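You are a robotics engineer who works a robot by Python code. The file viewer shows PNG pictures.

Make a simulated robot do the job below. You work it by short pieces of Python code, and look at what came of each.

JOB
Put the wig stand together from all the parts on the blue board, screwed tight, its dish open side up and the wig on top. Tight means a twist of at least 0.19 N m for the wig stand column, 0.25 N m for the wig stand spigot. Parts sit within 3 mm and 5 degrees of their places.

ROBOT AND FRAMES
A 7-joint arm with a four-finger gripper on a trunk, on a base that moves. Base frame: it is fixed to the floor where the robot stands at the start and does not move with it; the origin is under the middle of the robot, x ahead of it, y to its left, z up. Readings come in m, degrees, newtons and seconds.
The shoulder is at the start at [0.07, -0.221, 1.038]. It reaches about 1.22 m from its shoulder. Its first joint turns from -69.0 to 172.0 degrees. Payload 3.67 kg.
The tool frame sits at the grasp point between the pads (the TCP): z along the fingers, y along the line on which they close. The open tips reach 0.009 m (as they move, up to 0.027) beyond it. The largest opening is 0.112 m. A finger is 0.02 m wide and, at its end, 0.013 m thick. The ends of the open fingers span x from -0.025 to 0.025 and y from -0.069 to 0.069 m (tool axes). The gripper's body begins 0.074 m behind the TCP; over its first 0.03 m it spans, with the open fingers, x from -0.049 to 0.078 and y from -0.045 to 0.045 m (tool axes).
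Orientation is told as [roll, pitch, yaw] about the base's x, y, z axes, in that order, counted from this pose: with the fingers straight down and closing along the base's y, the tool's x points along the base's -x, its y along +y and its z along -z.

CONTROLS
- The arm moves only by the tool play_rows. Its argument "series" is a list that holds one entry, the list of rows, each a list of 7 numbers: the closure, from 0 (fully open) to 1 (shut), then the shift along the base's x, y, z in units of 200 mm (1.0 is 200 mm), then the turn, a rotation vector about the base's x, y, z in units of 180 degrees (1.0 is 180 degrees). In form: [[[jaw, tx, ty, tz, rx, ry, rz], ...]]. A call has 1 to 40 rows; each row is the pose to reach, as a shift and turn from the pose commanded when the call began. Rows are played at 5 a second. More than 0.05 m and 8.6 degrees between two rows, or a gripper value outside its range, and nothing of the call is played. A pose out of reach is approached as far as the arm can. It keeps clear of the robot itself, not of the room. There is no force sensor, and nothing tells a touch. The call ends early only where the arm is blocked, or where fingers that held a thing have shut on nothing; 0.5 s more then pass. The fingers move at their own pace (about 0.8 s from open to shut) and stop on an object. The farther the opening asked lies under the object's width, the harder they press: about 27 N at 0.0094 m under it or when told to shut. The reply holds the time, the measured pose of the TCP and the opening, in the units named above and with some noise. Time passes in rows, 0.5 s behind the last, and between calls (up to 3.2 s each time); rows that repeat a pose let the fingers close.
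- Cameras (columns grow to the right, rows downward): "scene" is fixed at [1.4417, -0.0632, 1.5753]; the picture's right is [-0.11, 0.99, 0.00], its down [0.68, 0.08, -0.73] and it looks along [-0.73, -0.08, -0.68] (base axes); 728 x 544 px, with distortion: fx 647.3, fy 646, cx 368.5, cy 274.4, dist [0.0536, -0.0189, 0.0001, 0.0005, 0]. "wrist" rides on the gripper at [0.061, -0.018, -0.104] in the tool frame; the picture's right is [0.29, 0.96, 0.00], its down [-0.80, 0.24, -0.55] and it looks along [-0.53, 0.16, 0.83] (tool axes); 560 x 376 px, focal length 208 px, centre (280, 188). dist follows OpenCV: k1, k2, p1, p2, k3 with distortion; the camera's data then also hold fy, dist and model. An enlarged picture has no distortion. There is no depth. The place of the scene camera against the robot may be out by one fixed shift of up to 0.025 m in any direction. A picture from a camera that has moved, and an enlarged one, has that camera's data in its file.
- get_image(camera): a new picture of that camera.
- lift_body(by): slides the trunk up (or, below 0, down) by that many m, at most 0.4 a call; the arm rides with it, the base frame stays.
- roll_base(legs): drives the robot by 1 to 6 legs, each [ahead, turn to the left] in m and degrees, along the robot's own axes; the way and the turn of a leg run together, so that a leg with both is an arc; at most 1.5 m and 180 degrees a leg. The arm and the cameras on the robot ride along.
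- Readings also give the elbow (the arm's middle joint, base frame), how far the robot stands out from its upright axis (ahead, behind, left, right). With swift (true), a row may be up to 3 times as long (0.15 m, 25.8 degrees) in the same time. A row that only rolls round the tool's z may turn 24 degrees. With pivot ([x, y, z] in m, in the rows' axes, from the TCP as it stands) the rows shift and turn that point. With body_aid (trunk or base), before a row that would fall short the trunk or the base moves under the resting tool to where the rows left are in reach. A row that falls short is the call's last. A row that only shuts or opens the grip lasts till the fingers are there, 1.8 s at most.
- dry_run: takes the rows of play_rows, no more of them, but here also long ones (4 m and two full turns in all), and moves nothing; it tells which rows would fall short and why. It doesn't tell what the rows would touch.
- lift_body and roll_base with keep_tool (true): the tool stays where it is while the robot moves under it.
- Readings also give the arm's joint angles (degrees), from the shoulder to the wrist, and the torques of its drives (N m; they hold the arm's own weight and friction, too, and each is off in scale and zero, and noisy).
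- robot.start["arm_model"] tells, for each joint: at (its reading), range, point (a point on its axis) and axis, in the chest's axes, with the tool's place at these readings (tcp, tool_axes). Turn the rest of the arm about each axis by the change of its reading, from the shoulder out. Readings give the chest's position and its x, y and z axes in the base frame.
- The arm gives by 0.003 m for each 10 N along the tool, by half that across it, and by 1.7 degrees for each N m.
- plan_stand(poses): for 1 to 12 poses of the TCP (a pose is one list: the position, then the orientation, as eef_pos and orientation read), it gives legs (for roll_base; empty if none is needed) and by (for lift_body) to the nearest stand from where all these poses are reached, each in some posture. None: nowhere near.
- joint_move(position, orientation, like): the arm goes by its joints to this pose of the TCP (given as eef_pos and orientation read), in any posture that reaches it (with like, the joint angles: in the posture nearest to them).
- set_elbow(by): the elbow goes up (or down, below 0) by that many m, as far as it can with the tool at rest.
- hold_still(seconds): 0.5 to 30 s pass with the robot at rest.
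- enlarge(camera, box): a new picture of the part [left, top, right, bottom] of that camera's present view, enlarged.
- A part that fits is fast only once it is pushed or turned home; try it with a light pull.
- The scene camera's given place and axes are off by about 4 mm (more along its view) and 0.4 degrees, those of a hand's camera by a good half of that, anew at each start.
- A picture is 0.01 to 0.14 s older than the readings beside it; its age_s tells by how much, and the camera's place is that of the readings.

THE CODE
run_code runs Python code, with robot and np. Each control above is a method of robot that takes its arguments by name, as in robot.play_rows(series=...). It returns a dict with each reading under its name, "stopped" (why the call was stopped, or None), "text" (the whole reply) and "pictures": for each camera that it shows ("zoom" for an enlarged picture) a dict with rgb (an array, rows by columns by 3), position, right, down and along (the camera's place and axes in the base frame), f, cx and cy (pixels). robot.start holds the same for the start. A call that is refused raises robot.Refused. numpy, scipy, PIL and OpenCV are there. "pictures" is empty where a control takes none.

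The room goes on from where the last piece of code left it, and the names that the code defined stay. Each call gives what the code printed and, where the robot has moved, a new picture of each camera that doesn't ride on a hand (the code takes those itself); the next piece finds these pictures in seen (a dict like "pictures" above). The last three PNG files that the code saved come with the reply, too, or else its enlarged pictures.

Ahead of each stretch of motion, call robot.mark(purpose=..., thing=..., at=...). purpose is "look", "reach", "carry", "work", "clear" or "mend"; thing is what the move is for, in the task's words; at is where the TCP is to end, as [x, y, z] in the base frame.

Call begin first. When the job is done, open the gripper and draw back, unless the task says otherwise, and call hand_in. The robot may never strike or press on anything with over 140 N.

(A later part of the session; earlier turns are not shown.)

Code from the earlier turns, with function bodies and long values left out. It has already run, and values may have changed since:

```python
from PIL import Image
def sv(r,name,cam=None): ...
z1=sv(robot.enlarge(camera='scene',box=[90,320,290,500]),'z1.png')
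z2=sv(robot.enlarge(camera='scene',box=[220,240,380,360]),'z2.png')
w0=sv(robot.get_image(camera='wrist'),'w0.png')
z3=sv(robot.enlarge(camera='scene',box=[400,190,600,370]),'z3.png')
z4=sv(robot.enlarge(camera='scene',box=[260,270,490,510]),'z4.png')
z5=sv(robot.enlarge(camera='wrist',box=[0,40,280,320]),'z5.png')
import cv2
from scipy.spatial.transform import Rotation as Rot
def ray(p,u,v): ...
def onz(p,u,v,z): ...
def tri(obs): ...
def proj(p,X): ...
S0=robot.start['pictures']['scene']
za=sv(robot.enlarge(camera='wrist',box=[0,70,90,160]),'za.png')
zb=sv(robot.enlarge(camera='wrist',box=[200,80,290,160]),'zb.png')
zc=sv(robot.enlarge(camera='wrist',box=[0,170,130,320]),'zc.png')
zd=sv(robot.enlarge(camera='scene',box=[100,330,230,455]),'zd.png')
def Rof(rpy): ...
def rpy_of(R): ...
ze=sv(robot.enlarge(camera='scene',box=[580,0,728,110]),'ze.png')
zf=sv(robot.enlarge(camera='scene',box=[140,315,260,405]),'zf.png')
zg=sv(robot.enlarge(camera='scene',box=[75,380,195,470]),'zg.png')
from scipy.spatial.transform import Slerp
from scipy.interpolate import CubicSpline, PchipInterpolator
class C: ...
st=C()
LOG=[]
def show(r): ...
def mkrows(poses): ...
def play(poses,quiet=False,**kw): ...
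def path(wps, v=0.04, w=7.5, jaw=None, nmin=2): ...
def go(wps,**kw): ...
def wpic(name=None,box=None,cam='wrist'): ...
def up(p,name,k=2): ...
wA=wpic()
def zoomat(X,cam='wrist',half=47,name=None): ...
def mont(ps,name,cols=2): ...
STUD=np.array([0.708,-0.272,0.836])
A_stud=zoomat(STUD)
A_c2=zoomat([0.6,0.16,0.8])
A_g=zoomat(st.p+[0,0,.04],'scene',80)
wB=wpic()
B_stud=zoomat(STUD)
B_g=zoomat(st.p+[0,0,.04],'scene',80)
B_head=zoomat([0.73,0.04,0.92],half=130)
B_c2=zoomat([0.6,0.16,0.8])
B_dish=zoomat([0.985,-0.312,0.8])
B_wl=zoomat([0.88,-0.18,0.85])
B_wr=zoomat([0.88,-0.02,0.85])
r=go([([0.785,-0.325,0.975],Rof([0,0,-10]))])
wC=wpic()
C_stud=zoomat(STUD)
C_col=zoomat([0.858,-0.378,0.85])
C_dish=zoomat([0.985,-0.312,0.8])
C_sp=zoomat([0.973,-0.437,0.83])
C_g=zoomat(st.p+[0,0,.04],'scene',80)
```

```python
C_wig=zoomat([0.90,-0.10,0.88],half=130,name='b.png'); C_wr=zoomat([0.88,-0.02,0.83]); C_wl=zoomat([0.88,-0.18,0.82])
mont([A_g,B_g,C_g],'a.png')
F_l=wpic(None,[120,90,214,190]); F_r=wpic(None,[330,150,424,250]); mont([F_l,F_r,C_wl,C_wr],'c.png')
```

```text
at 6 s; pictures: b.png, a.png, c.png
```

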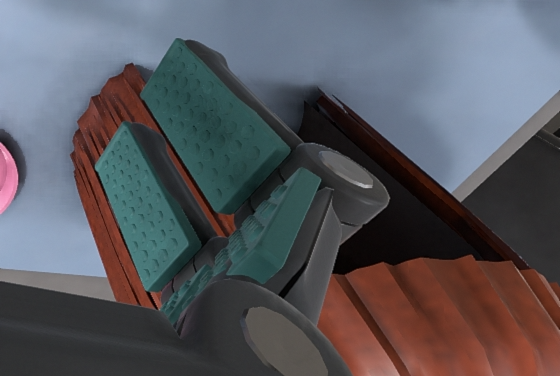

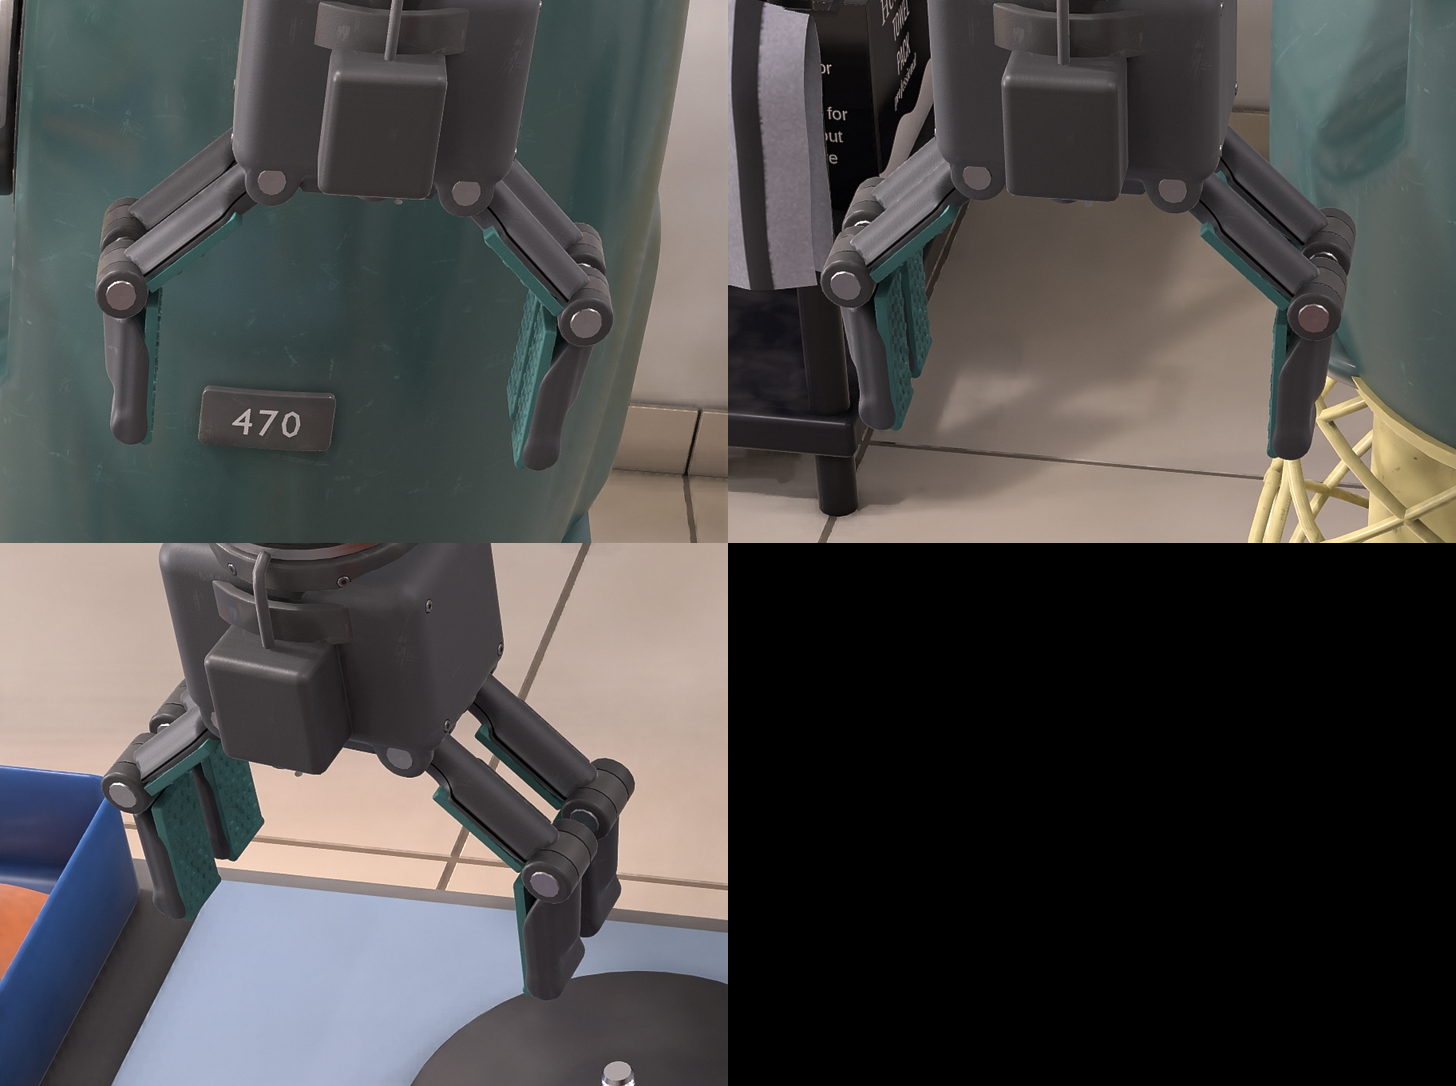

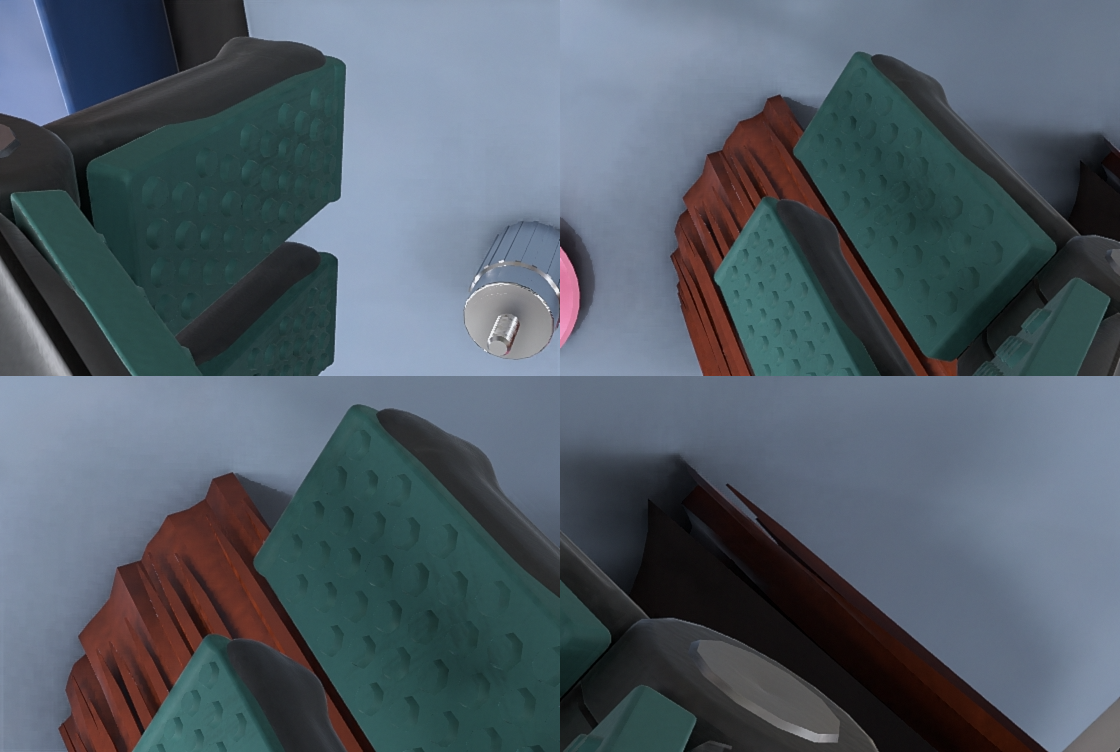

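```python
from scipy.optimize import least_squares
for p in (z1,z2,z3,z4,zd,ze,zf,zg,S0): p['cam']='scene'; p['eef']=robot.start['eef_pos']; p['ori']=robot.start['orientation']
for p in (w0,z5,za,zb,zc): p['cam']='wrist'; p['eef']=robot.start['eef_pos']; p['ori']=robot.start['orientation']
def camR(p): return np.array([p['right'],p['down'],p['along']]).T
# nominal mount
ms=[];
for p in (w0,wA,wB,wC,C_stud,C_col):
    Rt=Rof(p['ori']); ms.append((Rt.T@(p['position']-np.array(p['eef'])),Rt.T@camR(p))); print(p['position'],ms[-1][0])
MP=np.mean([m[0] for m in ms],0); MR=Rot.from_matrix([m[1] for m in ms]).mean().as_matrix()
CAL=np.zeros(12)
def cor(p,cal=None,dp=None):
    c=CAL if cal is None else cal; q=dict(p); R=camR(p)
    if p['cam']=='scene': q['position']=p['position']+c[:3]; R=R@Rot.from_rotvec(c[3:6]).as_matrix()
    else:
        q['position']=p['position']+R@MR.T@c[6:9]; R=R@Rot.from_rotvec(c[9:12]).as_matrix()
        if dp is not None: q['position']=q['position']+dp[:3]; R=Rot.from_rotvec(dp[3:]).as_matrix()@R
    q['right'],q['down'],q['along']=R.T; return q
def toolcam(p,cal=None):
    q=dict(p); q['position']=MP; q['right'],q['down'],q['along']=MR.T; return cor(q,cal)
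OBS={'stud':[(z2,310,219),(C_g,618,1071-543),(za,20,197),(A_stud,275,197),(B_stud,262,197),(C_stud,217,211)],
 'c2':[(z3,508,280),(zb,247,192),(A_c2,276,186),(B_c2,254,937-752)],
 'dish':[(z1,455,384),(zd,604,509),(zc,113,97),(B_dish,277,952.5-752),(C_dish,260,573-376)],
 'colstud':[(zf,328,163),(C_col,237,236)],
 'coltop':[(zf,340,208),(C_col,255.5,194)]}
GOBS=[(ze,[(111,237),(608,267),(297,116),(504,126)]),(A_g,[(121,295),(585,322),(271,182),(466,193)]),
 (B_g,[(846-728,287),(1314-728,317),(978-728,179),(1172-728,192)]),(C_g,[(122,794-543),(544,882-543),None,(398,757-543)])]
WG=[(za,0,(319,233)),(C_wig,1,(346,168)),(wC,2,(159,259)),(wC,3,(431.5,306.5))]
def BA(verbose=True):
    names=list(OBS); keys=sorted({tuple(p['eef']) for n in names for p,_,_ in OBS[n]}|{tuple(p['eef']) for p,_ in GOBS})
    x0=np.r_[CAL,[.027,.066,-.036,.027,.028,-.075],np.concatenate([tri([(cor(p),u,v) for p,u,v in OBS[n]])[0] for n in names]),np.zeros(6*len(keys))]
    def pins(g,s): return [np.array([s*g[0],-g[1],g[2]]),np.array([s*g[0],g[1],g[2]]),np.array([s*g[3],-g[4],g[5]]),np.array([s*g[3],g[4],g[5]])]
    def f(x,pr=False):
        c=x[:12]; g=x[12:18]; X=x[18:18+3*len(names)].reshape(-1,3); D=dict(zip(keys,x[18+3*len(names):].reshape(-1,6))); res=[]
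        for n,P in zip(names,X):
            e=[(proj(cor(p,c,D[tuple(p['eef'])]),P)[0]-[u,v]) for p,u,v in OBS[n]]; res+=[k/1.2 for k in e]
            if pr: print(n,P,np.round(np.array(e).ravel(),1))
        for p,uv in GOBS:
            d=D[tuple(p['eef'])]; Rt=Rot.from_rotvec(d[3:]).as_matrix()@Rof(p['ori'])
            e=[proj(cor(p,c),np.array(p['eef'])+d[:3]+Rt@P)[0]-w for P,w in zip(pins(g,-1),uv) if w is not None]; res+=[k/1.2 for k in e]
            if pr: print('g',np.round(np.array(e).ravel(),1))
        for p,i,w in WG:
            e=proj(toolcam(p,c),pins(g,1)[i])[0]-w; res.append(e/(p['f']*0.008))
            if pr: print('wg',e)
        res+=[c[:3]/.015,c[3:6]/.006,c[6:9]/.002,c[9:12]/.0035]+[np.r_[d[:3]/.0003,d[3:]/.001] for d in D.values()]
        return np.concatenate(res)
    s=least_squares(f,x0,x_scale=1e-3); f(s.x,verbose); sd=np.sqrt(np.diag(np.linalg.inv(s.jac.T@s.jac)))
    print('cal',s.x[:12],'\nsd',sd[:12],'\ng',s.x[12:18],'sd pts',sd[18:24],'cost',s.cost)
    return s.x[:12],dict(zip(names,s.x[18:18+3*len(names)].reshape(-1,3))),s.x[12:18]
CAL,PT,GP=BA()
```

```text
[0.4505 0.215  1.2506] [ 0.0595 -0.0173 -0.1033]
[ 0.53   -0.0169  1.2428] [ 0.0588 -0.0172 -0.103 ]
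[ 0.6188 -0.2079  1.2023] [ 0.0608 -0.0177 -0.1022]
[ 0.7226 -0.3329  1.0781] [ 0.0602 -0.0197 -0.1027]
[ 0.7226 -0.3329  1.0781] [ 0.0602 -0.0197 -0.1027]
[ 0.7226 -0.3329  1.0781] [ 0.0602 -0.0197 -0.1027]
stud [ 0.7093 -0.2773  0.8273] [ 1.2  0.5  0.9 -1.1  0.4  0.2 -0.2 -0.5 -1.1 -0.8 -0.2  0.8]
c2 [0.5973 0.1647 0.7869] [-0.2  1.1 -0.4 -0.1 -0.2  0.3  0.6 -0.2]
dish [ 0.9938 -0.3148  0.791 ] [ 0.5  0.   0.3  0.   0.3 -0.7 -0.8  0.8 -0.2 -0.4]
colstud [ 0.8647 -0.3836  0.8548] [-1.2 -0.3  1.1 -0.2]
coltop [ 0.8644 -0.3834  0.8374] [-0.2 -0.   0.2 -0. ]
g [ 0.4  0.5 -0.  -0.7 -0.1  0.1 -0.4  1.4]
g [-0.2 -1.  -0.   0.2  0.8 -0.8 -0.8 -0.6]
g [-0.7 -1.3 -0.9  1.5 -0.8 -0.9  0.1 -0.9]
g [0.9 0.8 0.5 1.5 0.8 0.6]
wg [-4.5357  5.472 ]
wg [0.5915 1.8902]
wg [ 0.547 -0.768]
wg [ 0.6746 -0.3293]
cal [ 0.0188  0.0022  0.0105 -0.0024  0.004  -0.0097  0.0019  0.0022  0.
  0.006  -0.0012  0.0019] 
sd [0.0016 0.0017 0.0032 0.003  0.0017 0.0008 0.0006 0.0002 0.002  0.0025
 0.001  0.0013] 
g [ 0.0269  0.069  -0.0417  0.0273  0.0279 -0.0794] sd pts [0.0007 0.0004 0.0021 0.001  0.0007 0.0021] cost 22.645824094855556
at 6 s; pictures: none, as the robot has not moved
```

```python
for i in range(4):
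    r=robot.get_image(camera='wrist'); p=r['pictures']['wrist']; print({k:v for k,v in r.items() if k not in('pictures',)},p['position'],p['along'])
AM=robot.start['arm_model']
def fk(q,full=False):
    R=np.eye(3);t=np.zeros(3);pts=[];axs=[]
    for i in range(7):
        a=np.array(AM['axis'][i]);a=a/np.linalg.norm(a);c=np.array(AM['point'][i]);pts.append(R@c+t);axs.append(R@a)
        Ri=Rot.from_rotvec(a*np.radians(q[i]-AM['at'][i])).as_matrix(); t=R@(c-Ri@c)+t; R=R@Ri
    P=R@np.array(AM['tcp'])+t; RR=R@np.array(AM['tool_axes']).T
    return (P,RR,np.array(pts),np.array(axs)) if full else (P,RR)
for (j,p,R,r),w in zip([(0,np.array(robot.start['eef_pos']),Rof([0,0,0]),robot.start)]+LOG,[w0,wA,wB,wC]):
    P,RR=fk(r['joint angles']); Rt=camR(w)@MR.T
    print('cmd',p,'read',r['eef_pos'],'fk',P+r['chest position'],'cam',w['position']-Rt@[0.061,-0.018,-0.104],rpy_of(Rt),r['orientation'],rpy_of(RR))
print(MR)
```

```text
{'stopped': None, 'text': 'taken', 'taken': ''} [ 0.7226 -0.3329  1.0781] [ 0.5451  0.0648 -0.8359]
{'stopped': None, 'text': 'taken', 'taken': ''} [ 0.7226 -0.3329  1.0781] [ 0.5451  0.0648 -0.8359]
{'stopped': None, 'text': 'taken', 'taken': ''} [ 0.7226 -0.3329  1.0781] [ 0.5451  0.0648 -0.8359]
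{'stopped': None, 'text': 'taken', 'taken': ''} [ 0.7226 -0.3329  1.0781] [ 0.5451  0.0648 -0.8359]
cmd [0.51   0.2324 1.1473] read [0.51, 0.2324, 1.1473] fk [0.5093 0.2333 1.1471] cam [0.5116 0.2331 1.1467] [ 0.0234 -0.0646  0.031 ] [0.0, 0.0, 0.1] [-0.0046 -0.0431 -0.0733]
cmd [0.59 0.   1.14] read [0.5888, 0.0006, 1.1398] fk [0.5892 0.0012 1.1394] cam [0.5909 0.0016 1.1389] [0.1793 0.0101 0.1251] [0.1, 0.0, 0.1] [ 0.1171 -0.0634 -0.1044]
cmd [ 0.68 -0.19  1.1 ] read [0.6796, -0.1901, 1.1001] fk [ 0.6786 -0.1898  1.1001] cam [ 0.68   -0.1898  1.0984] [ 0.062  -0.1017  0.0071] [0.0, 0.0, 0.1] [-0.0027 -0.0413 -0.0647]
cmd [ 0.785 -0.325  0.975] read [0.7848, -0.3238, 0.9751] fk [ 0.7848 -0.3236  0.9762] cam [ 0.7852 -0.3256  0.9737] [  0.0454   0.352  -10.0544] [0.1, 0.3, -10.1] [  0.0836   0.3058 -10.1909]
[[ 0.2859 -0.798  -0.5305]
 [ 0.9583  0.2381  0.1583]
 [-0.     -0.5536  0.8328]]
at 6 s; pictures: none, as the robot has not moved
```

```python
MP=np.array([0.061,-0.018,-0.104])
def tcp_of(w): Rt=camR(w)@MR.T; return w['position']-Rt@MP,Rt
POSE={}
for w in (w0,wA,wB,wC): POSE[tuple(w['eef'])]=tcp_of(w)
def BA(verbose=True,sp=.0004,sr=.001,usecam=True):
    names=list(OBS); keys=sorted({tuple(p['eef']) for n in names for p,_,_ in OBS[n]}|{tuple(p['eef']) for p,_ in GOBS})
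    x0=np.r_[CAL,[.027,.066,-.036,.027,.028,-.075],np.concatenate([tri([(cor(p),u,v) for p,u,v in OBS[n]])[0] for n in names]),np.zeros(6*len(keys))]
    def pins(g,s): return [np.array([s*g[0],-g[1],g[2]]),np.array([s*g[0],g[1],g[2]]),np.array([s*g[3],-g[4],g[5]]),np.array([s*g[3],g[4],g[5]])]
    def f(x,pr=False):
        c=x[:12]; g=x[12:18]; X=x[18:18+3*len(names)].reshape(-1,3); D=dict(zip(keys,x[18+3*len(names):].reshape(-1,6))); res=[]
        for n,P in zip(names,X):
            e=[(proj(cor(p,c,D[tuple(p['eef'])]),P)[0]-[u,v]) for p,u,v in OBS[n]]; res+=[k/1.0 for k in e]
            if pr: print(n,P,np.round(np.array(e).ravel(),1))
        for p,uv in GOBS:
            d=D[tuple(p['eef'])]; T,Rt=POSE[tuple(p['eef'])] if usecam else (np.array(p['eef']),Rof(p['ori'])); Rt=Rot.from_rotvec(d[3:]).as_matrix()@Rt
            e=[proj(cor(p,c),T+d[:3]+Rt@P)[0]-w for P,w in zip(pins(g,-1),uv) if w is not None]; res+=[k/1.0 for k in e]
            if pr: print('g',np.round(np.array(e).ravel(),1),d*1000)
        for p,i,w in WG:
            e=proj(toolcam(p,c),pins(g,1)[i])[0]-w; res.append(e/(p['f']*0.008))
            if pr: print('wg',e)
        res+=[c[:3]/.015,c[3:6]/.006,c[6:9]/.002,c[9:12]/.0035]+[np.r_[d[:3]/sp,d[3:]/sr] for d in D.values()]
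        return np.concatenate(res)
    s=least_squares(f,x0,x_scale=1e-3); f(s.x,verbose); sd=np.sqrt(np.diag(np.linalg.inv(s.jac.T@s.jac)))
    if verbose: print('cal',s.x[:12],'\nsd',sd[:12],'\ng',s.x[12:18],'sd pts',sd[18:24])
    print('cost',s.cost,s.x[18:21])
    return s.x[:12],dict(zip(names,s.x[18:18+3*len(names)].reshape(-1,3))),s.x[12:18]
for uc in (True,False):
    for sp,sr in ((1e-5,1e-5),(2e-4,5e-4),(6e-4,1e-3)): print(uc,sp,end=' '); BA(False,sp,sr,uc)
CAL,PT,GP=BA()
```

```text
True 1e-05 cost 26.85308747313008 [ 0.7101 -0.2783  0.8271]
True 0.0002 cost 19.77122159121034 [ 0.7108 -0.2779  0.8271]
True 0.0006 cost 15.060568821694519 [ 0.7114 -0.2778  0.8274]
False 1e-05 cost 49.48221317627407 [ 0.7088 -0.278   0.8272]
False 0.0002 cost 32.29709617625001 [ 0.7089 -0.2778  0.8271]
False 0.0006 cost 22.863253626067163 [ 0.7095 -0.2779  0.8273]
stud [ 0.7113 -0.2778  0.8273] [ 0.7  0.8  0.5 -0.8 -0.1  0.3  0.1 -0.3 -0.8 -0.6 -0.   0.4]
c2 [0.5997 0.1646 0.7869] [-0.9  0.8  0.   0.1  0.   0.2  0.5 -0.1]
dish [ 0.9959 -0.3155  0.7911] [ 0.4  0.   0.2 -0.   0.4 -0.7 -0.5  0.6 -0.3 -0.2]
colstud [ 0.8665 -0.3842  0.8549] [-0.8 -0.2  0.7 -0.1]
coltop [ 0.8662 -0.3841  0.8375] [ 0.2  0.  -0.2  0. ]
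g [-0.1  0.3  0.3 -1.  -0.4 -0.4 -0.1  0.9] [ 0.1081  0.2705 -0.0356 -0.0336  0.1913  0.1386]
g [-0.2  0.2  0.7  0.1  0.6 -0.1 -0.5 -0.5] [-0.0238 -0.3462 -0.2084  0.2901  0.2348 -0.4217]
g [ 0.3 -0.8 -0.7  1.3 -0.5 -0.5  0.3 -0.7] [-0.2231 -0.1082  0.0253 -0.7251  0.5485  0.2107]
g [ 0.4  0.1 -0.3  0.6  0.1  0.2] [ 0.1242  0.1822  0.2093  0.5175 -0.5874  0.0813]
wg [-3.6442  6.7953]
wg [-0.2709  1.163 ]
wg [ 0.6063 -0.7161]
wg [ 0.4362 -0.689 ]
cal [ 0.0206  0.0024  0.0132 -0.0042  0.0036 -0.0086  0.0004  0.0016  0.0002
  0.0042 -0.0014  0.0028] 
sd [0.0017 0.0016 0.0031 0.0029 0.0016 0.0008 0.0006 0.0002 0.002  0.0025
 0.001  0.0013] 
g [ 0.0262  0.0692 -0.0426  0.0267  0.028  -0.0804] sd pts [0.0007 0.0005 0.0021 0.001  0.0006 0.0021]
cost 15.974121861500278 [ 0.7113 -0.2778  0.8273]
at 6 s; pictures: none, as the robot has not moved
```

```python
def circ(c,r,n=90,R=np.eye(3)):
    a=np.linspace(0,2*np.pi,n,endpoint=False); return np.array(c,float)+np.c_[r*np.cos(a),r*np.sin(a),0*a]@R.T
def ov(p,curves,k=1,cam=None,crop=None):
    im=cv2.resize(np.ascontiguousarray(p['rgb']),None,fx=k,fy=k,interpolation=cv2.INTER_CUBIC); q=cor(p) if cam is None else cam
    cols=[(0,255,0),(255,0,0),(255,255,0),(0,255,255),(255,0,255)]
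    for i,c in enumerate(curves):
        for u,v in proj(q,c):
            if abs(u)<1e4 and abs(v)<1e4: cv2.circle(im,(int(round(u*k)),int(round(v*k))),1 if k>1 else 0,cols[i%5],-1)
    if crop is not None:
        u,v=proj(q,crop[0])[0]*k; h=crop[1]; u=int(np.clip(u,h,im.shape[1]-h)); v=int(np.clip(v,h,im.shape[0]-h)); im=im[v-h:v+h,u-h:u+h]
    return im
ZB=0.7875
cx,cy=PT['coltop'][:2]
cc=[circ([cx,cy,.8375],.016),circ([cx,cy,ZB],.0175),circ([cx,cy,.8235],.0175),circ([cx,cy,.8375],.004,30)]
sx,sy=PT['stud'][:2]
cb=[circ([sx,sy,.826],.006,30),circ([sx,sy,.8155],.006,30),circ([sx,sy,ZB],.08,200),circ([sx,sy,ZB+.012],.08,200)]
print(onz(cor(zg),293,153,0.85), tri([(cor(zg),345,275),(cor(C_sp),284,518-376)]))
mont([ov(zf,cc,2,crop=([cx,cy,.82],300)),ov(C_col,cc,2,crop=([cx,cy,.82],300))],'a.png')
Image.fromarray(ov(z2,cb,2)).save('b.png')
```

```text
[ 0.9828 -0.4452  0.85  ] (array([ 0.982 , -0.4458,  0.8002]), [9.127580749680499e-05, 9.127580749673367e-05])
at 6 s; pictures: a.png, b.png
```

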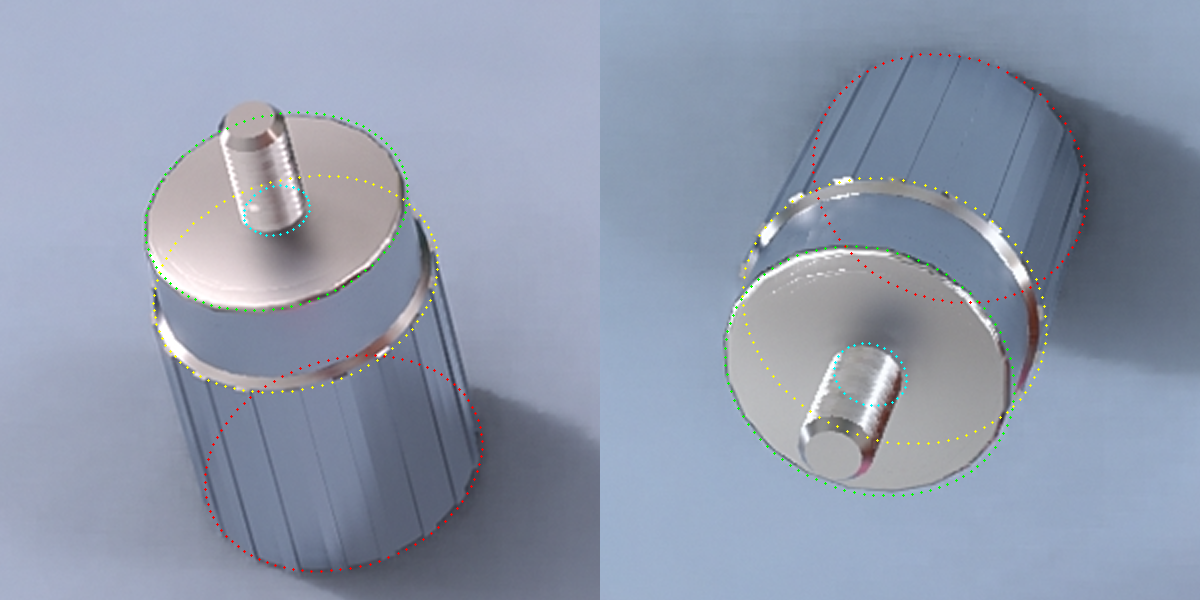

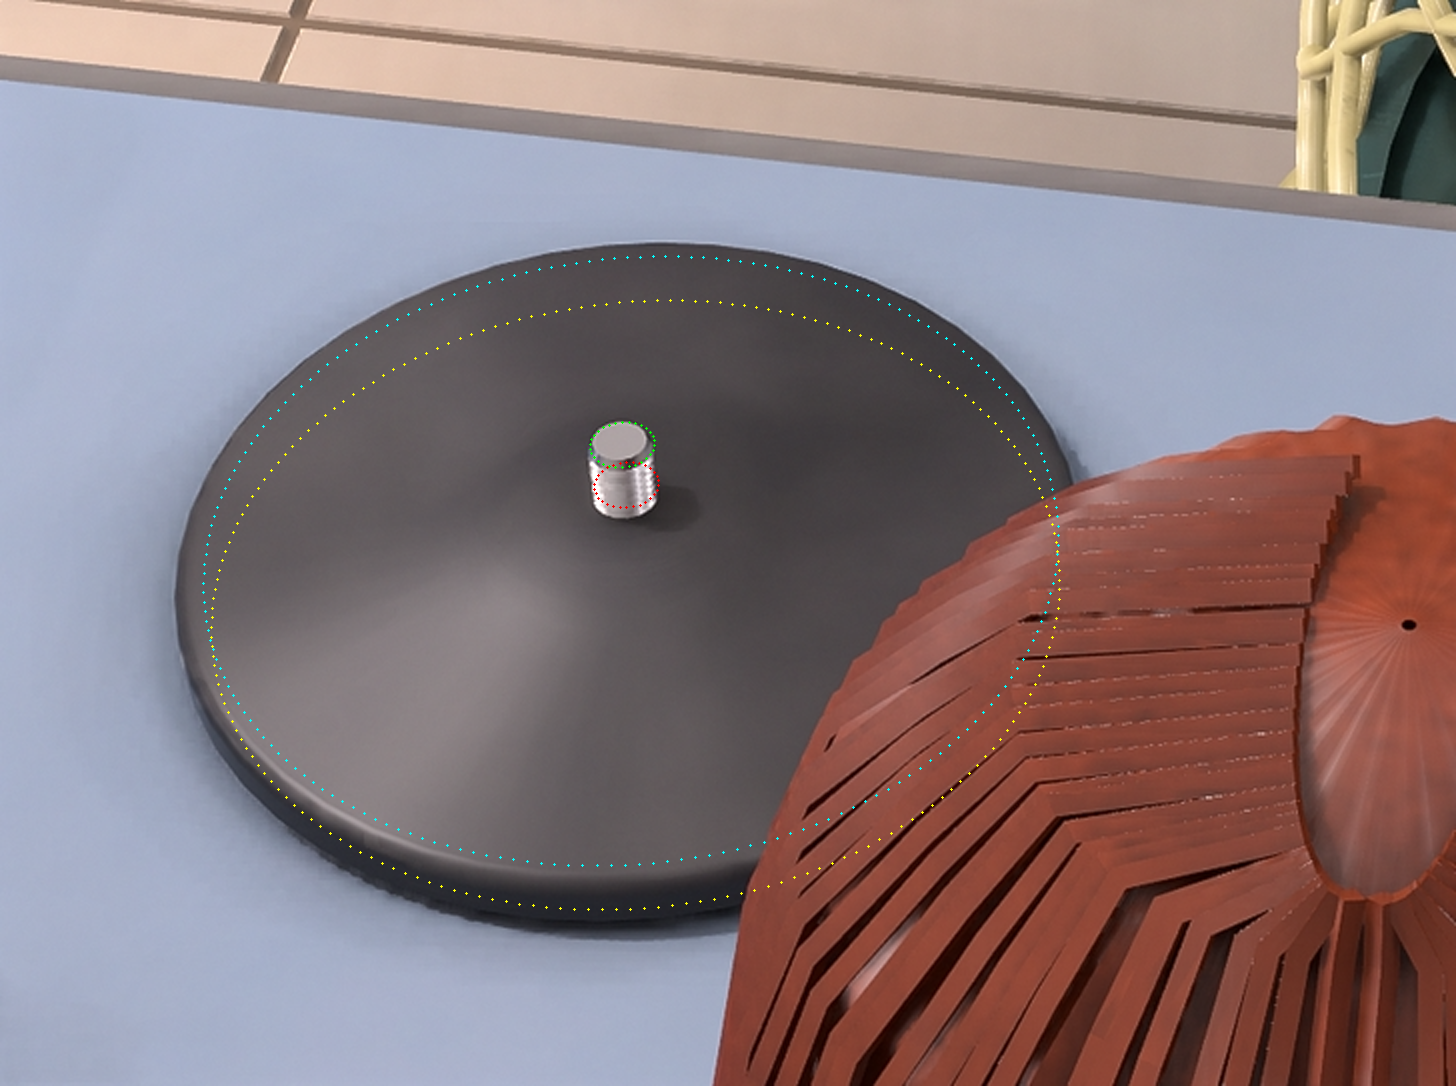

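```python
robot.mark(purpose='reach',thing='wig stand column',at=[0.8662,-0.3841,0.8265])
r=go([([cx-.004,cy+.003,0.895],Rof([0,0,5])),([cx,cy,0.8285],None)],jaw=0.45,v=0.035)
wD=wpic(); POSE[tuple(wD['eef'])]=tcp_of(wD); print(tcp_of(wD)[0],rpy_of(tcp_of(wD)[1]))
D_col=zoomat([cx,cy,.83],half=90); D_g=zoomat(st.p+[0,0,.02],'scene',70)
Image.fromarray(ov(D_col,cc,2)).save('a.png'); Image.fromarray(ov(D_g,cc,2)).save('b.png')
```

```text
t 8.2 pos [0.8649, -0.3853, 0.8261] ori [-0.2, 0.0, 4.8] open 0.0619 stop None
  q [99.4, 49.2, 76.5, 80.5, 96.9, 84.8, -154.5] tau [32.61, -3.94, 14.79, 1.56, -0.29, -0.06, -0.03] elbow [0.4322, -0.5898, 1.0873] chest [0.0008, 0.0004, 1.0378]
[ 0.866  -0.3822  0.8263] [-0.2081 -0.0208  4.8363]
at 8 s; pictures: scene, a.png, b.png
```

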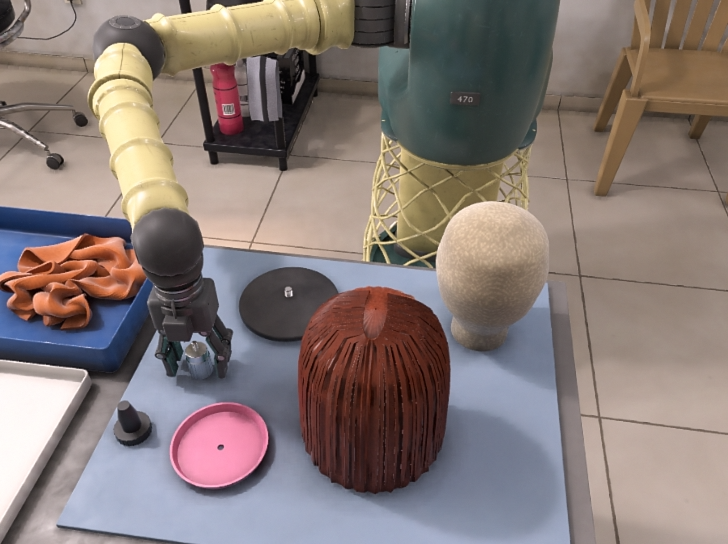

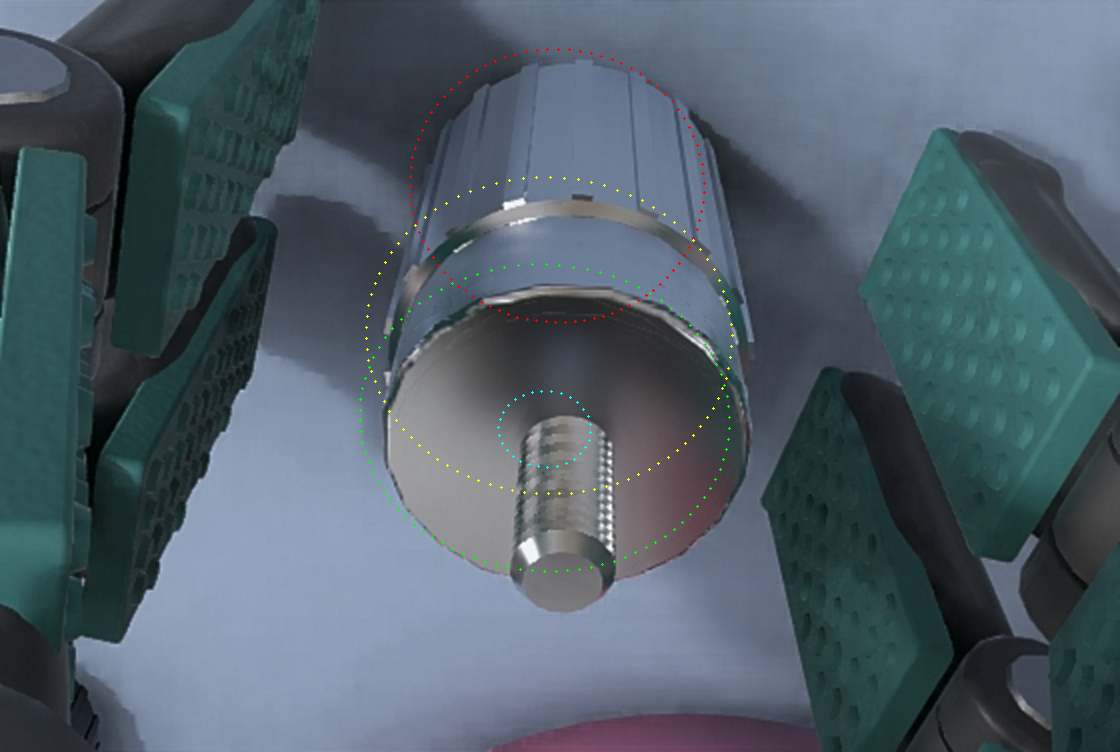

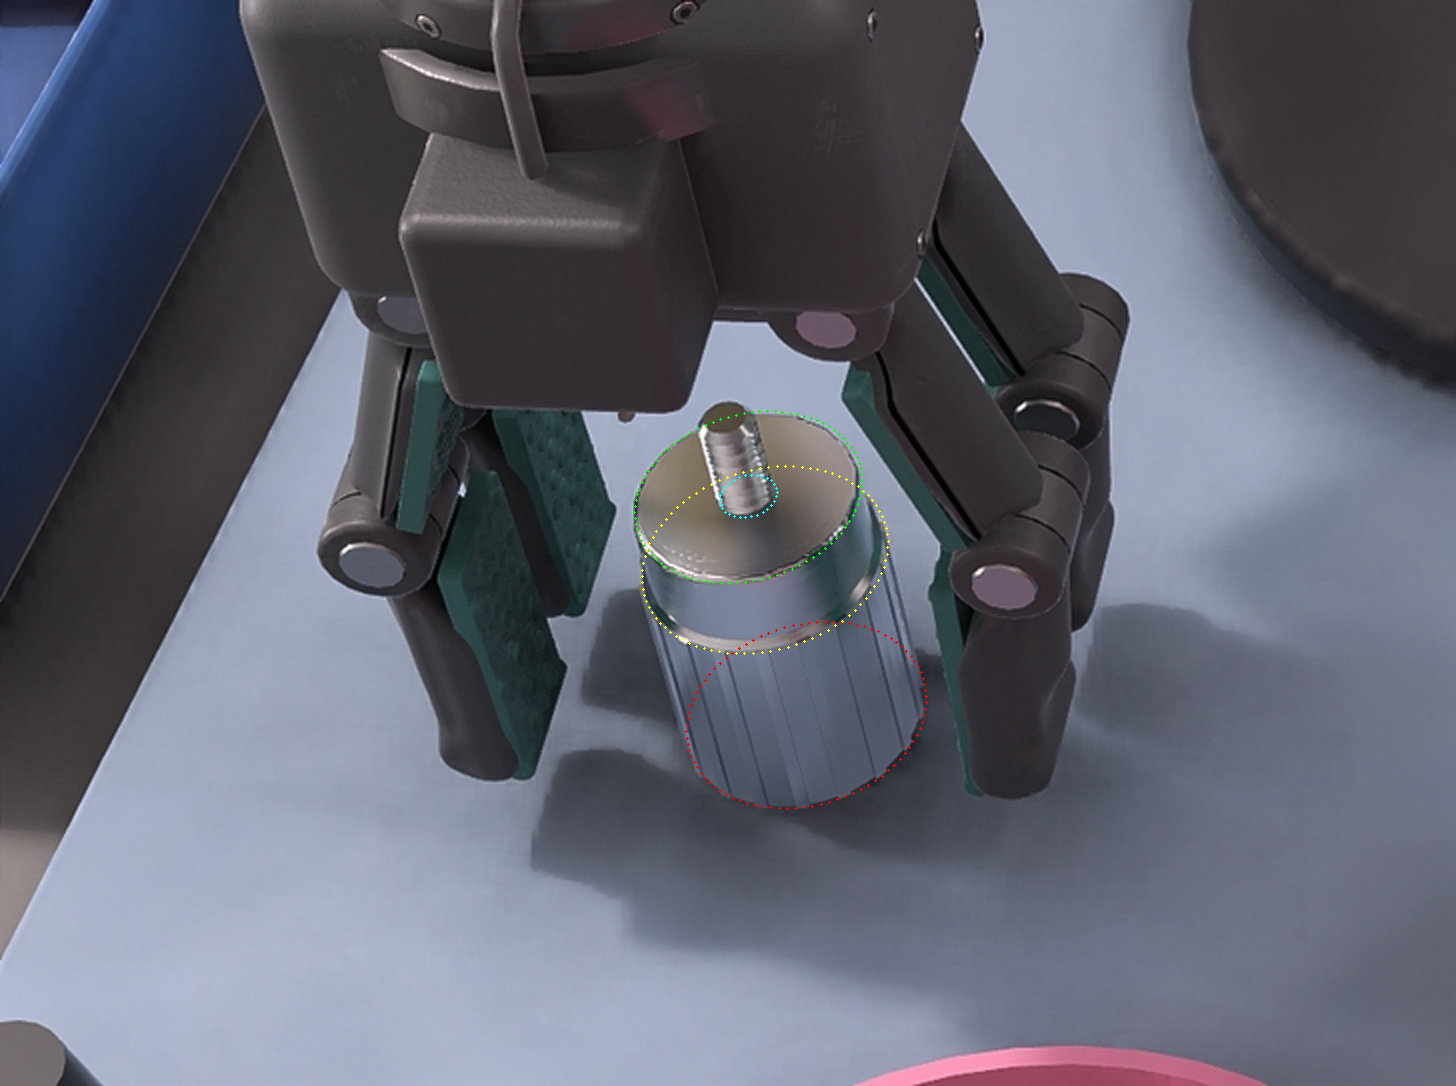

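```python
OPEN={}
def reg(w):
    POSE[tuple(w['eef'])]=tcp_of(w); OPEN[tuple(w['eef'])]=st.last['opening']
reg(wD)
OBS['colstud'].append((D_col,561/2,582/2)); OBS['coltop'].append((D_col,566/2,438/2))
GOBS.append((D_g,[(372/2,567/2),(1003/2,587/2),None,(826/2,328/2)]))
OBS['coltop'].pop()   # ellipse centre is biased this close
def BA(verbose=True,sp=.0008,sr=.0008):
    names=list(OBS); keys=sorted({tuple(p['eef']) for n in names for p,_,_ in OBS[n]}|{tuple(p['eef']) for p,_ in GOBS})
    x0=np.r_[CAL,[.027,.069,-.042,.027,.028,-.08],np.concatenate([tri([(cor(p),u,v) for p,u,v in OBS[n]])[0] for n in names]),np.zeros(6*len(keys))]
    def pins(g,s,w=.1121):
        L2=(g[1]-g[4])**2+(g[2]-g[5])**2; y=g[1]-(.1121-w)/2; z=g[5]+np.sqrt(L2-(y-g[4])**2)
        return [np.array([s*g[0],-y,z]),np.array([s*g[0],y,z]),np.array([s*g[3],-g[4],g[5]]),np.array([s*g[3],g[4],g[5]])]
    def f(x,pr=False):
        c=x[:12]; g=x[12:18]; X=x[18:18+3*len(names)].reshape(-1,3); D=dict(zip(keys,x[18+3*len(names):].reshape(-1,6))); res=[]
        for n,P in zip(names,X):
            e=[(proj(cor(p,c,D[tuple(p['eef'])]),P)[0]-[u,v]) for p,u,v in OBS[n]]; res+=e
            if pr: print(n,P,np.round(np.array(e).ravel(),1))
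        for p,uv in GOBS:
            k=tuple(p['eef']); d=D[k]; T,Rt=POSE[k]; Rt=Rot.from_rotvec(d[3:]).as_matrix()@Rt
            e=[proj(cor(p,c),T+d[:3]+Rt@P)[0]-w for P,w in zip(pins(g,-1,OPEN.get(k,.1121)),uv) if w is not None]; res+=e
            if pr: print('g',np.round(np.array(e).ravel(),1),'tcp',T+d[:3])
        for p,i,w in WG:
            e=proj(toolcam(p,c),pins(g,1)[i])[0]-w; res.append(e/(p['f']*0.008))
        res+=[c[:3]/.015,c[3:6]/.006,c[6:9]/.002,c[9:12]/.0035]+[np.r_[d[:3]/sp,d[3:]/sr,(POSE[k][0]+d[:3]-np.array(k))/sp] for k,d in D.items()]
        return np.concatenate(res)
    s=least_squares(f,x0,x_scale=1e-3); f(s.x,verbose); sd=np.sqrt(np.diag(np.linalg.inv(s.jac.T@s.jac)))
    if verbose: print('cal',s.x[:12],'\nsd',sd[:12],'\ng',s.x[12:18],'sd pts',sd[18:24])
    print('cost',s.cost)
    return s.x[:12],dict(zip(names,s.x[18:18+3*len(names)].reshape(-1,3))),s.x[12:18]
CAL,PT,GP=BA()
def fitcirc(cam,pts,r=None,z=None,x0=None):
    # horizontal circle (normal z of cam's frame) through image points
    def un(x): return x[0],x[1],(x[2] if z is None else z),(x[-1] if r is None else r)
    def f(x):
        a,b,zz,rr=un(x); return [np.hypot(*(onz(cam,u,v,zz)[:2]-[a,b]))-rr for u,v in pts]
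    s=least_squares(f,x0,x_scale=1e-3); return np.array(un(s.x)),np.abs(s.fun).max()
tc=toolcam(D_col)
print(fitcirc(tc,np.array([(385,430),(565,286),(750,440),(470,566),(680,558),(440,328),(700,333)])/2,r=.016,x0=[0,0,-.01]))
print(onz(tc,561/2,582/2,-(0.8549-0.8263)))
```

```text
stud [ 0.7108 -0.2775  0.8287] [ 0.7  0.8  0.5 -0.8 -0.2  0.3  0.  -0.2 -0.6 -0.6 -0.1  0.4]
c2 [0.599  0.1641 0.788 ] [-1.   1.  -0.1  0.   0.2  0.5  0.5 -0.3]
dish [ 0.995  -0.3151  0.7928] [ 0.5  0.   0.4  0.   0.4 -0.8 -0.6  0.7 -0.5 -0.2]
colstud [ 0.8659 -0.3836  0.8564] [-0.7 -0.3  0.8 -0.2 -0.1  0. ]
coltop [ 0.8656 -0.3835  0.839 ] [ 0.2  0.  -0.2  0. ]
g [ 0.1  0.3  0.3 -1.  -0.5 -0.3 -0.2  1. ] tcp [0.5109 0.2329 1.147 ]
g [-0.2  0.2  0.6  0.1  0.5 -0.1 -0.5 -0.5] tcp [0.5901 0.0009 1.139 ]
g [ 0.  -0.7 -0.6  1.3 -0.7 -0.6  0.4 -0.9] tcp [ 0.6793 -0.1899  1.099 ]
g [ 0.1  0.2 -0.   0.9  0.5  0.1] tcp [ 0.785  -0.3249  0.975 ]
g [ 0.3 -0.6 -0.2  0.1 -0.4  0.4] tcp [ 0.8656 -0.3837  0.8261]
cal [ 0.0197  0.002   0.0119 -0.0028  0.004  -0.0086  0.0006  0.0015  0.0002
  0.0034 -0.0013  0.0017] 
sd [0.0016 0.0015 0.0028 0.0025 0.0015 0.0008 0.0004 0.0002 0.002  0.0021
 0.0009 0.0013] 
g [ 0.0265  0.0691 -0.0427  0.0269  0.028  -0.0804] sd pts [0.0006 0.0004 0.0021 0.0009 0.0006 0.0021]
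cost 27.984625204866433
(array([-0.001 ,  0.0004, -0.0118,  0.016 ]), np.float64(0.00012134222189716729))
[-0.0016  0.0003 -0.0286]
at 8 s; pictures: none, as the robot has not moved
```

```python
ZB=0.789; sx,sy,sz=PT['stud']
robot.mark(purpose='reach',thing='wig stand column',at=list(st.p))
r=play([(1.0,st.p,st.R)])
robot.mark(purpose='carry',thing='wig stand column',at=[sx,sy,0.868])
r=go([(st.p+[-.004,.003,0.04],None),([sx+.045,sy-.03,0.892],Rof([0,0,19])),([sx+.002,sy-.001,0.886],Rof([0,0,22])),([sx+.0004,sy,0.8725],None)],v=0.03)
wE=wpic(); reg(wE); print(tcp_of(wE)[0],rpy_of(tcp_of(wE)[1]))
E_col=zoomat([sx,sy,.865],half=90); E_g=zoomat(st.p+[0,0,.01],'scene',70)
def colmodel(x,y,zb): return [circ([x,y,zb+.05],.016),circ([x,y,zb],.0175),circ([x,y,zb+.036],.0175),circ([x,y,zb+.0674],.0028,20)]
Image.fromarray(ov(E_col,colmodel(sx,sy,.833),2)).save('a.png'); Image.fromarray(ov(E_g,colmodel(sx,sy,.833),2)).save('b.png'); print(r['text'])
```

```text
t 9.0 pos [0.8652, -0.3852, 0.8266] ori [-0.1, 0.0, 4.8] open 0.0322 stop None
  q [99.4, 49.1, 76.6, 80.4, 97.0, 84.8, -154.5] tau [32.28, -3.05, 13.56, 1.45, -0.42, -0.02, -0.12] elbow [0.433, -0.5957, 1.0864] chest [0.0007, 0.0005, 1.0378]
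t 11.3 pos [0.7114, -0.2776, 0.8728] ori [-0.2, 0.0, 21.8] open 0.0322 stop None
  q [104.8, 55.5, 77.6, 108.3, 97.7, 87.4, -150.2] tau [27.8, -7.15, 14.67, 0.67, -0.11, -0.05, -0.1] elbow [0.3833, -0.628, 1.1117] chest [0.0007, 0.0003, 1.0382]
[ 0.7115 -0.2774  0.8725] [-0.2457 -0.0155 22.0395]
clock: 11.3
eef_pos: [0.7114, -0.2776, 0.8728]
orientation: [-0.2, 0.0, 21.8]
opening: 0.0322
joint angles: [104.8, 55.5, 77.6, 108.3, 97.7, 87.4, -150.2]
joint torques: [27.8, -7.15, 14.67, 0.67, -0.11, -0.05, -0.1]
elbow: [0.3833, -0.628, 1.1117]
joints allow a turn about the tool's z of: [320.0, -20.0]
trunk travel left (down, up): [-0.486, 0.354]
robot x, y, heading: [-0.0, -0.0044, 0.1]
stands out: [0.768, 0.28, 0.3, 0.719]
chest position: [0.0007, 0.0003, 1.0382]
chest axes: [[1.0, -0.0001, -0.0002], [0.0001, 1.0, 0.0007], [0.0002, -0.0007, 1.0]]
at 11 s; pictures: scene, a.png, b.png
```

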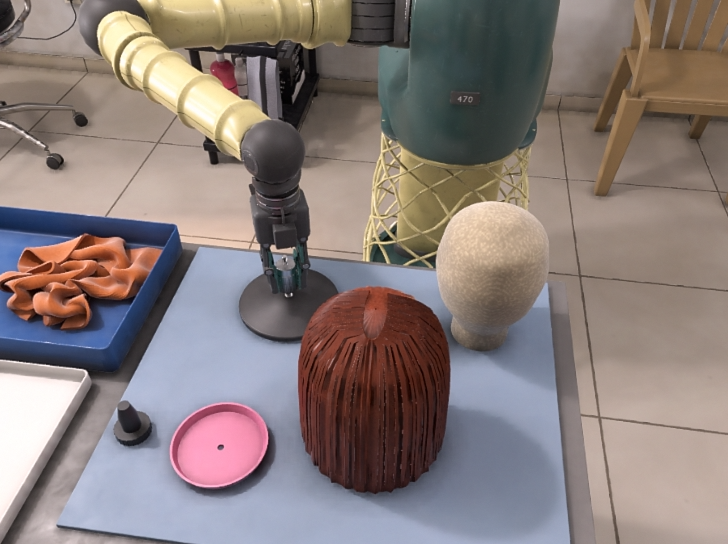

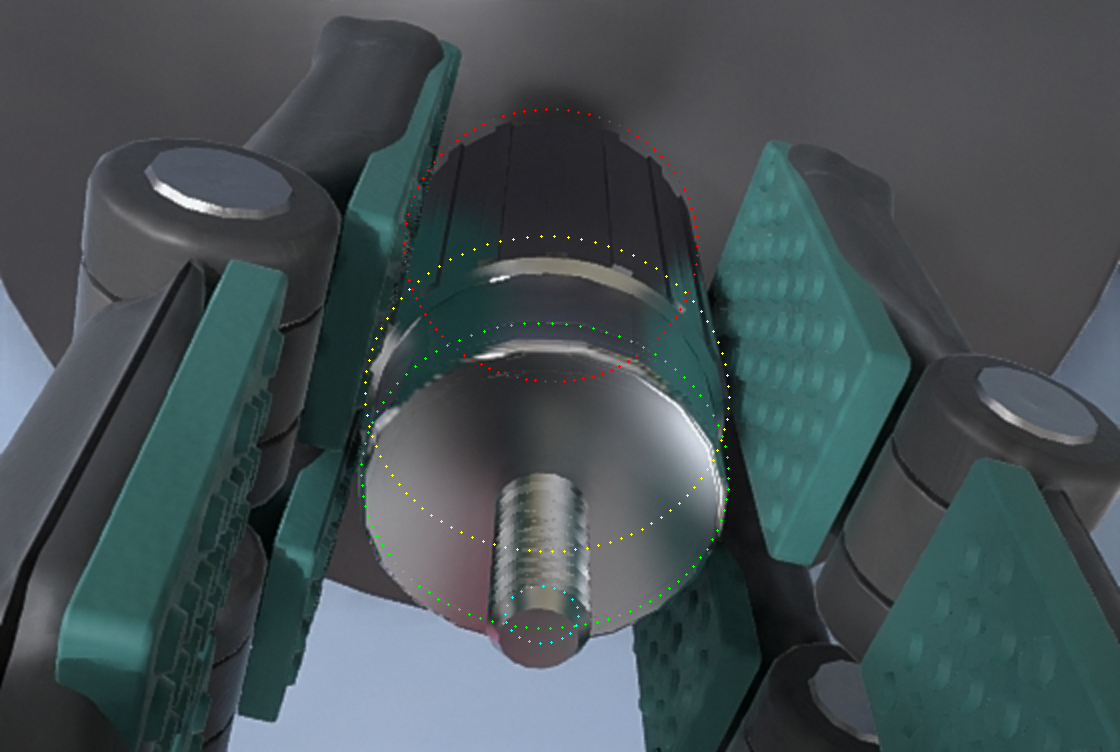

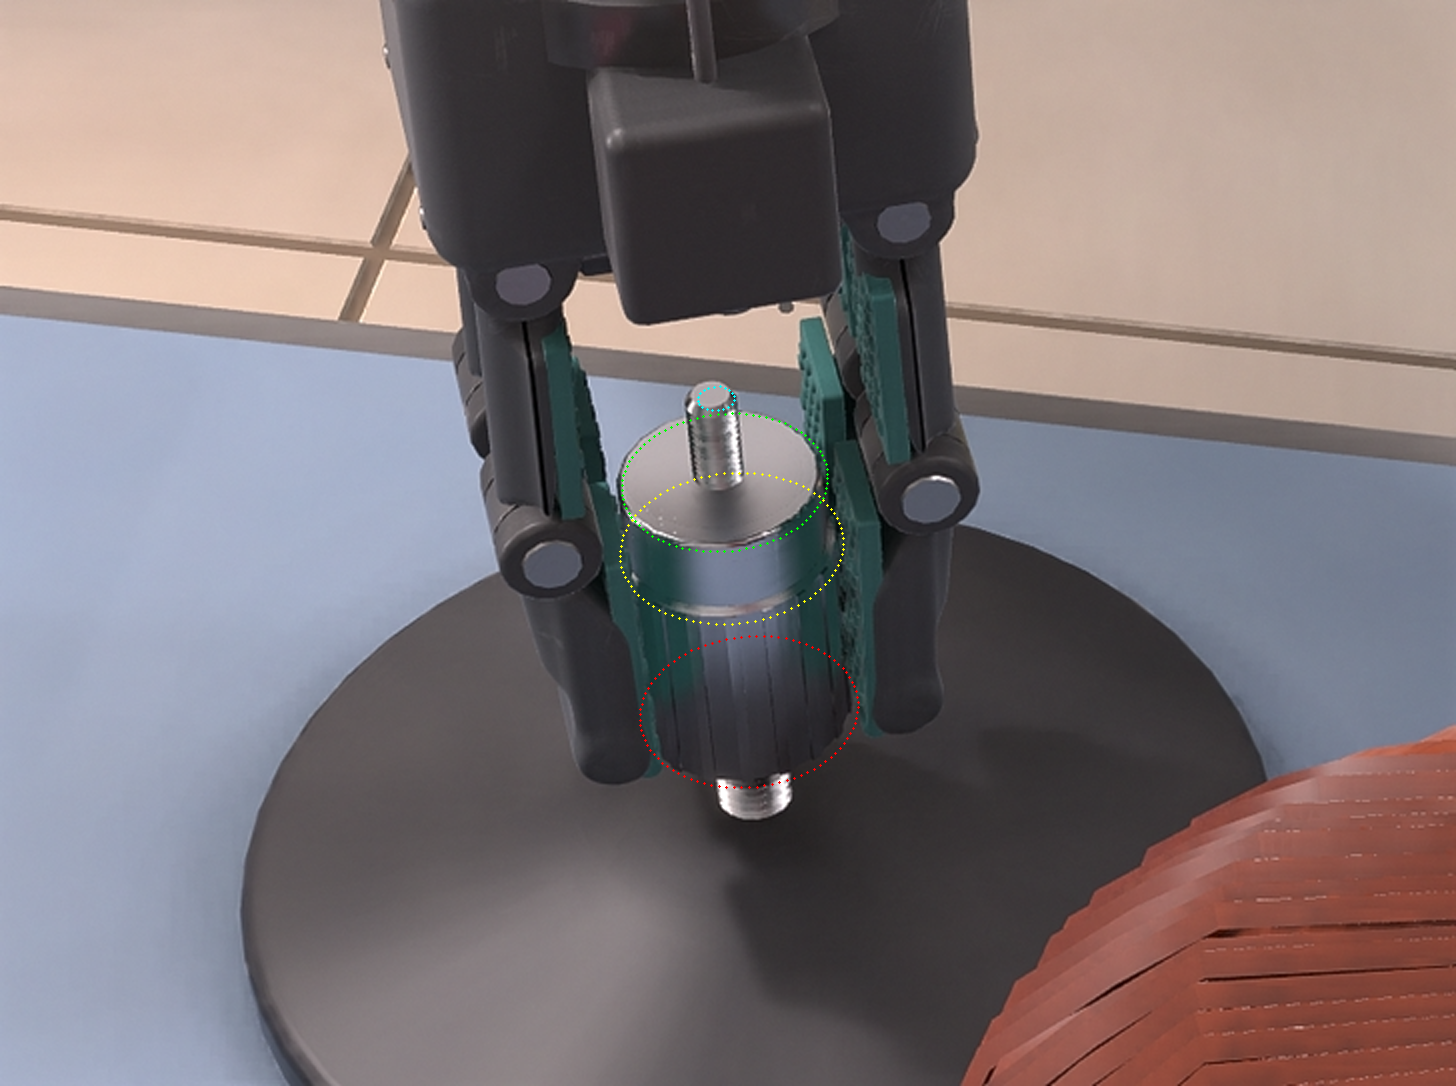

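```python
from scipy.ndimage import map_coordinates, gaussian_filter
def edges(p,uv,rng=6,feat=None,sign=0,thr=4):
    im=p['rgb'].astype(float); g=gaussian_filter(im.mean(2) if feat is None else feat(im),0.7); H,W=g.shape
    t=np.roll(uv,-1,0)-np.roll(uv,1,0); n=np.c_[t[:,1],-t[:,0]]; n/=np.linalg.norm(n,axis=1)[:,None]
    if np.mean(np.sum(n*(uv-uv.mean(0)),1))<0: n=-n
    s=np.arange(-rng,rng+.01,.25); out=[]
    for a,b in zip(uv,n):
        P=a+s[:,None]*b
        if P[:,0].min()<1 or P[:,1].min()<1 or P[:,0].max()>W-2 or P[:,1].max()>H-2: continue
        d=np.gradient(map_coordinates(g,[P[:,1]-.5,P[:,0]-.5],order=1),s); d=np.abs(d) if sign==0 else d*sign
        d=gaussian_filter(d,2); i=d.argmax()
        if d[i]>thr and 0<i<len(s)-1: out.append(P[i])
    return np.array(out)
def autoc(p,c,r,rng=6,feat=None,sign=0,thr=4,cam=None,free='xy'):
    cam=cor(p) if cam is None else cam; x=np.r_[c,r].astype(float); idx=['xyzr'.index(k) for k in free]
    for it in range(2):
        E=edges(p,proj(cam,circ(x[:3],x[3],240)),rng if it==0 else max(2,rng/3),feat,sign,thr)
        D=np.array([ray(cam,u,v)[1] for u,v in E]); o=cam['position']
        def f(y):
            xx=x.copy(); xx[idx]=y; P=o+D*((xx[2]-o[2])/D[:,2])[:,None]; return (np.hypot(*(P[:,:2]-xx[:2]).T)-xx[3])*1000
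        s=least_squares(f,x[idx],loss='cauchy',f_scale=.25,x_scale=1e-3); x[idx]=s.x
    return x,int((np.abs(s.fun)<.4).sum()),round(float(np.median(np.abs(s.fun))),2)
blue=lambda im: im[...,2]-im[...,0]
for w in (wB,wC,wE): print(autoc(w,[sx,sy,.799],.085,4,blue,1,3,free='xyr'),autoc(w,[sx,sy,.799],.085,4,blue,1,3,free='xyz'))
print(autoc(z2,[sx,sy,.799],.085,6,blue,1,3,free='xy'))
print(tri([(cor(E_g),712/2,395/2),(cor(E_col),545/2,638/2)]))
up(wE,'a.png')
```

```text
(array([ 0.7114, -0.277 ,  0.799 ,  0.0844]), 171, 0.03) (array([ 0.7121, -0.2775,  0.7959,  0.085 ]), 170, 0.03)
(array([ 0.7107, -0.2784,  0.799 ,  0.0846]), 151, 0.02) (array([ 0.7107, -0.2782,  0.7977,  0.085 ]), 151, 0.02)
(array([ 0.7111, -0.277 ,  0.799 ,  0.0852]), 159, 0.02) (array([ 0.711 , -0.2771,  0.7993,  0.085 ]), 159, 0.02)
(array([ 0.7101, -0.2782,  0.799 ,  0.085 ]), 110, 0.24)
(array([ 0.7115, -0.2773,  0.902 ]), [0.0005721806485484307, 0.0005721806485483248])
at 11 s; pictures: a.png
```

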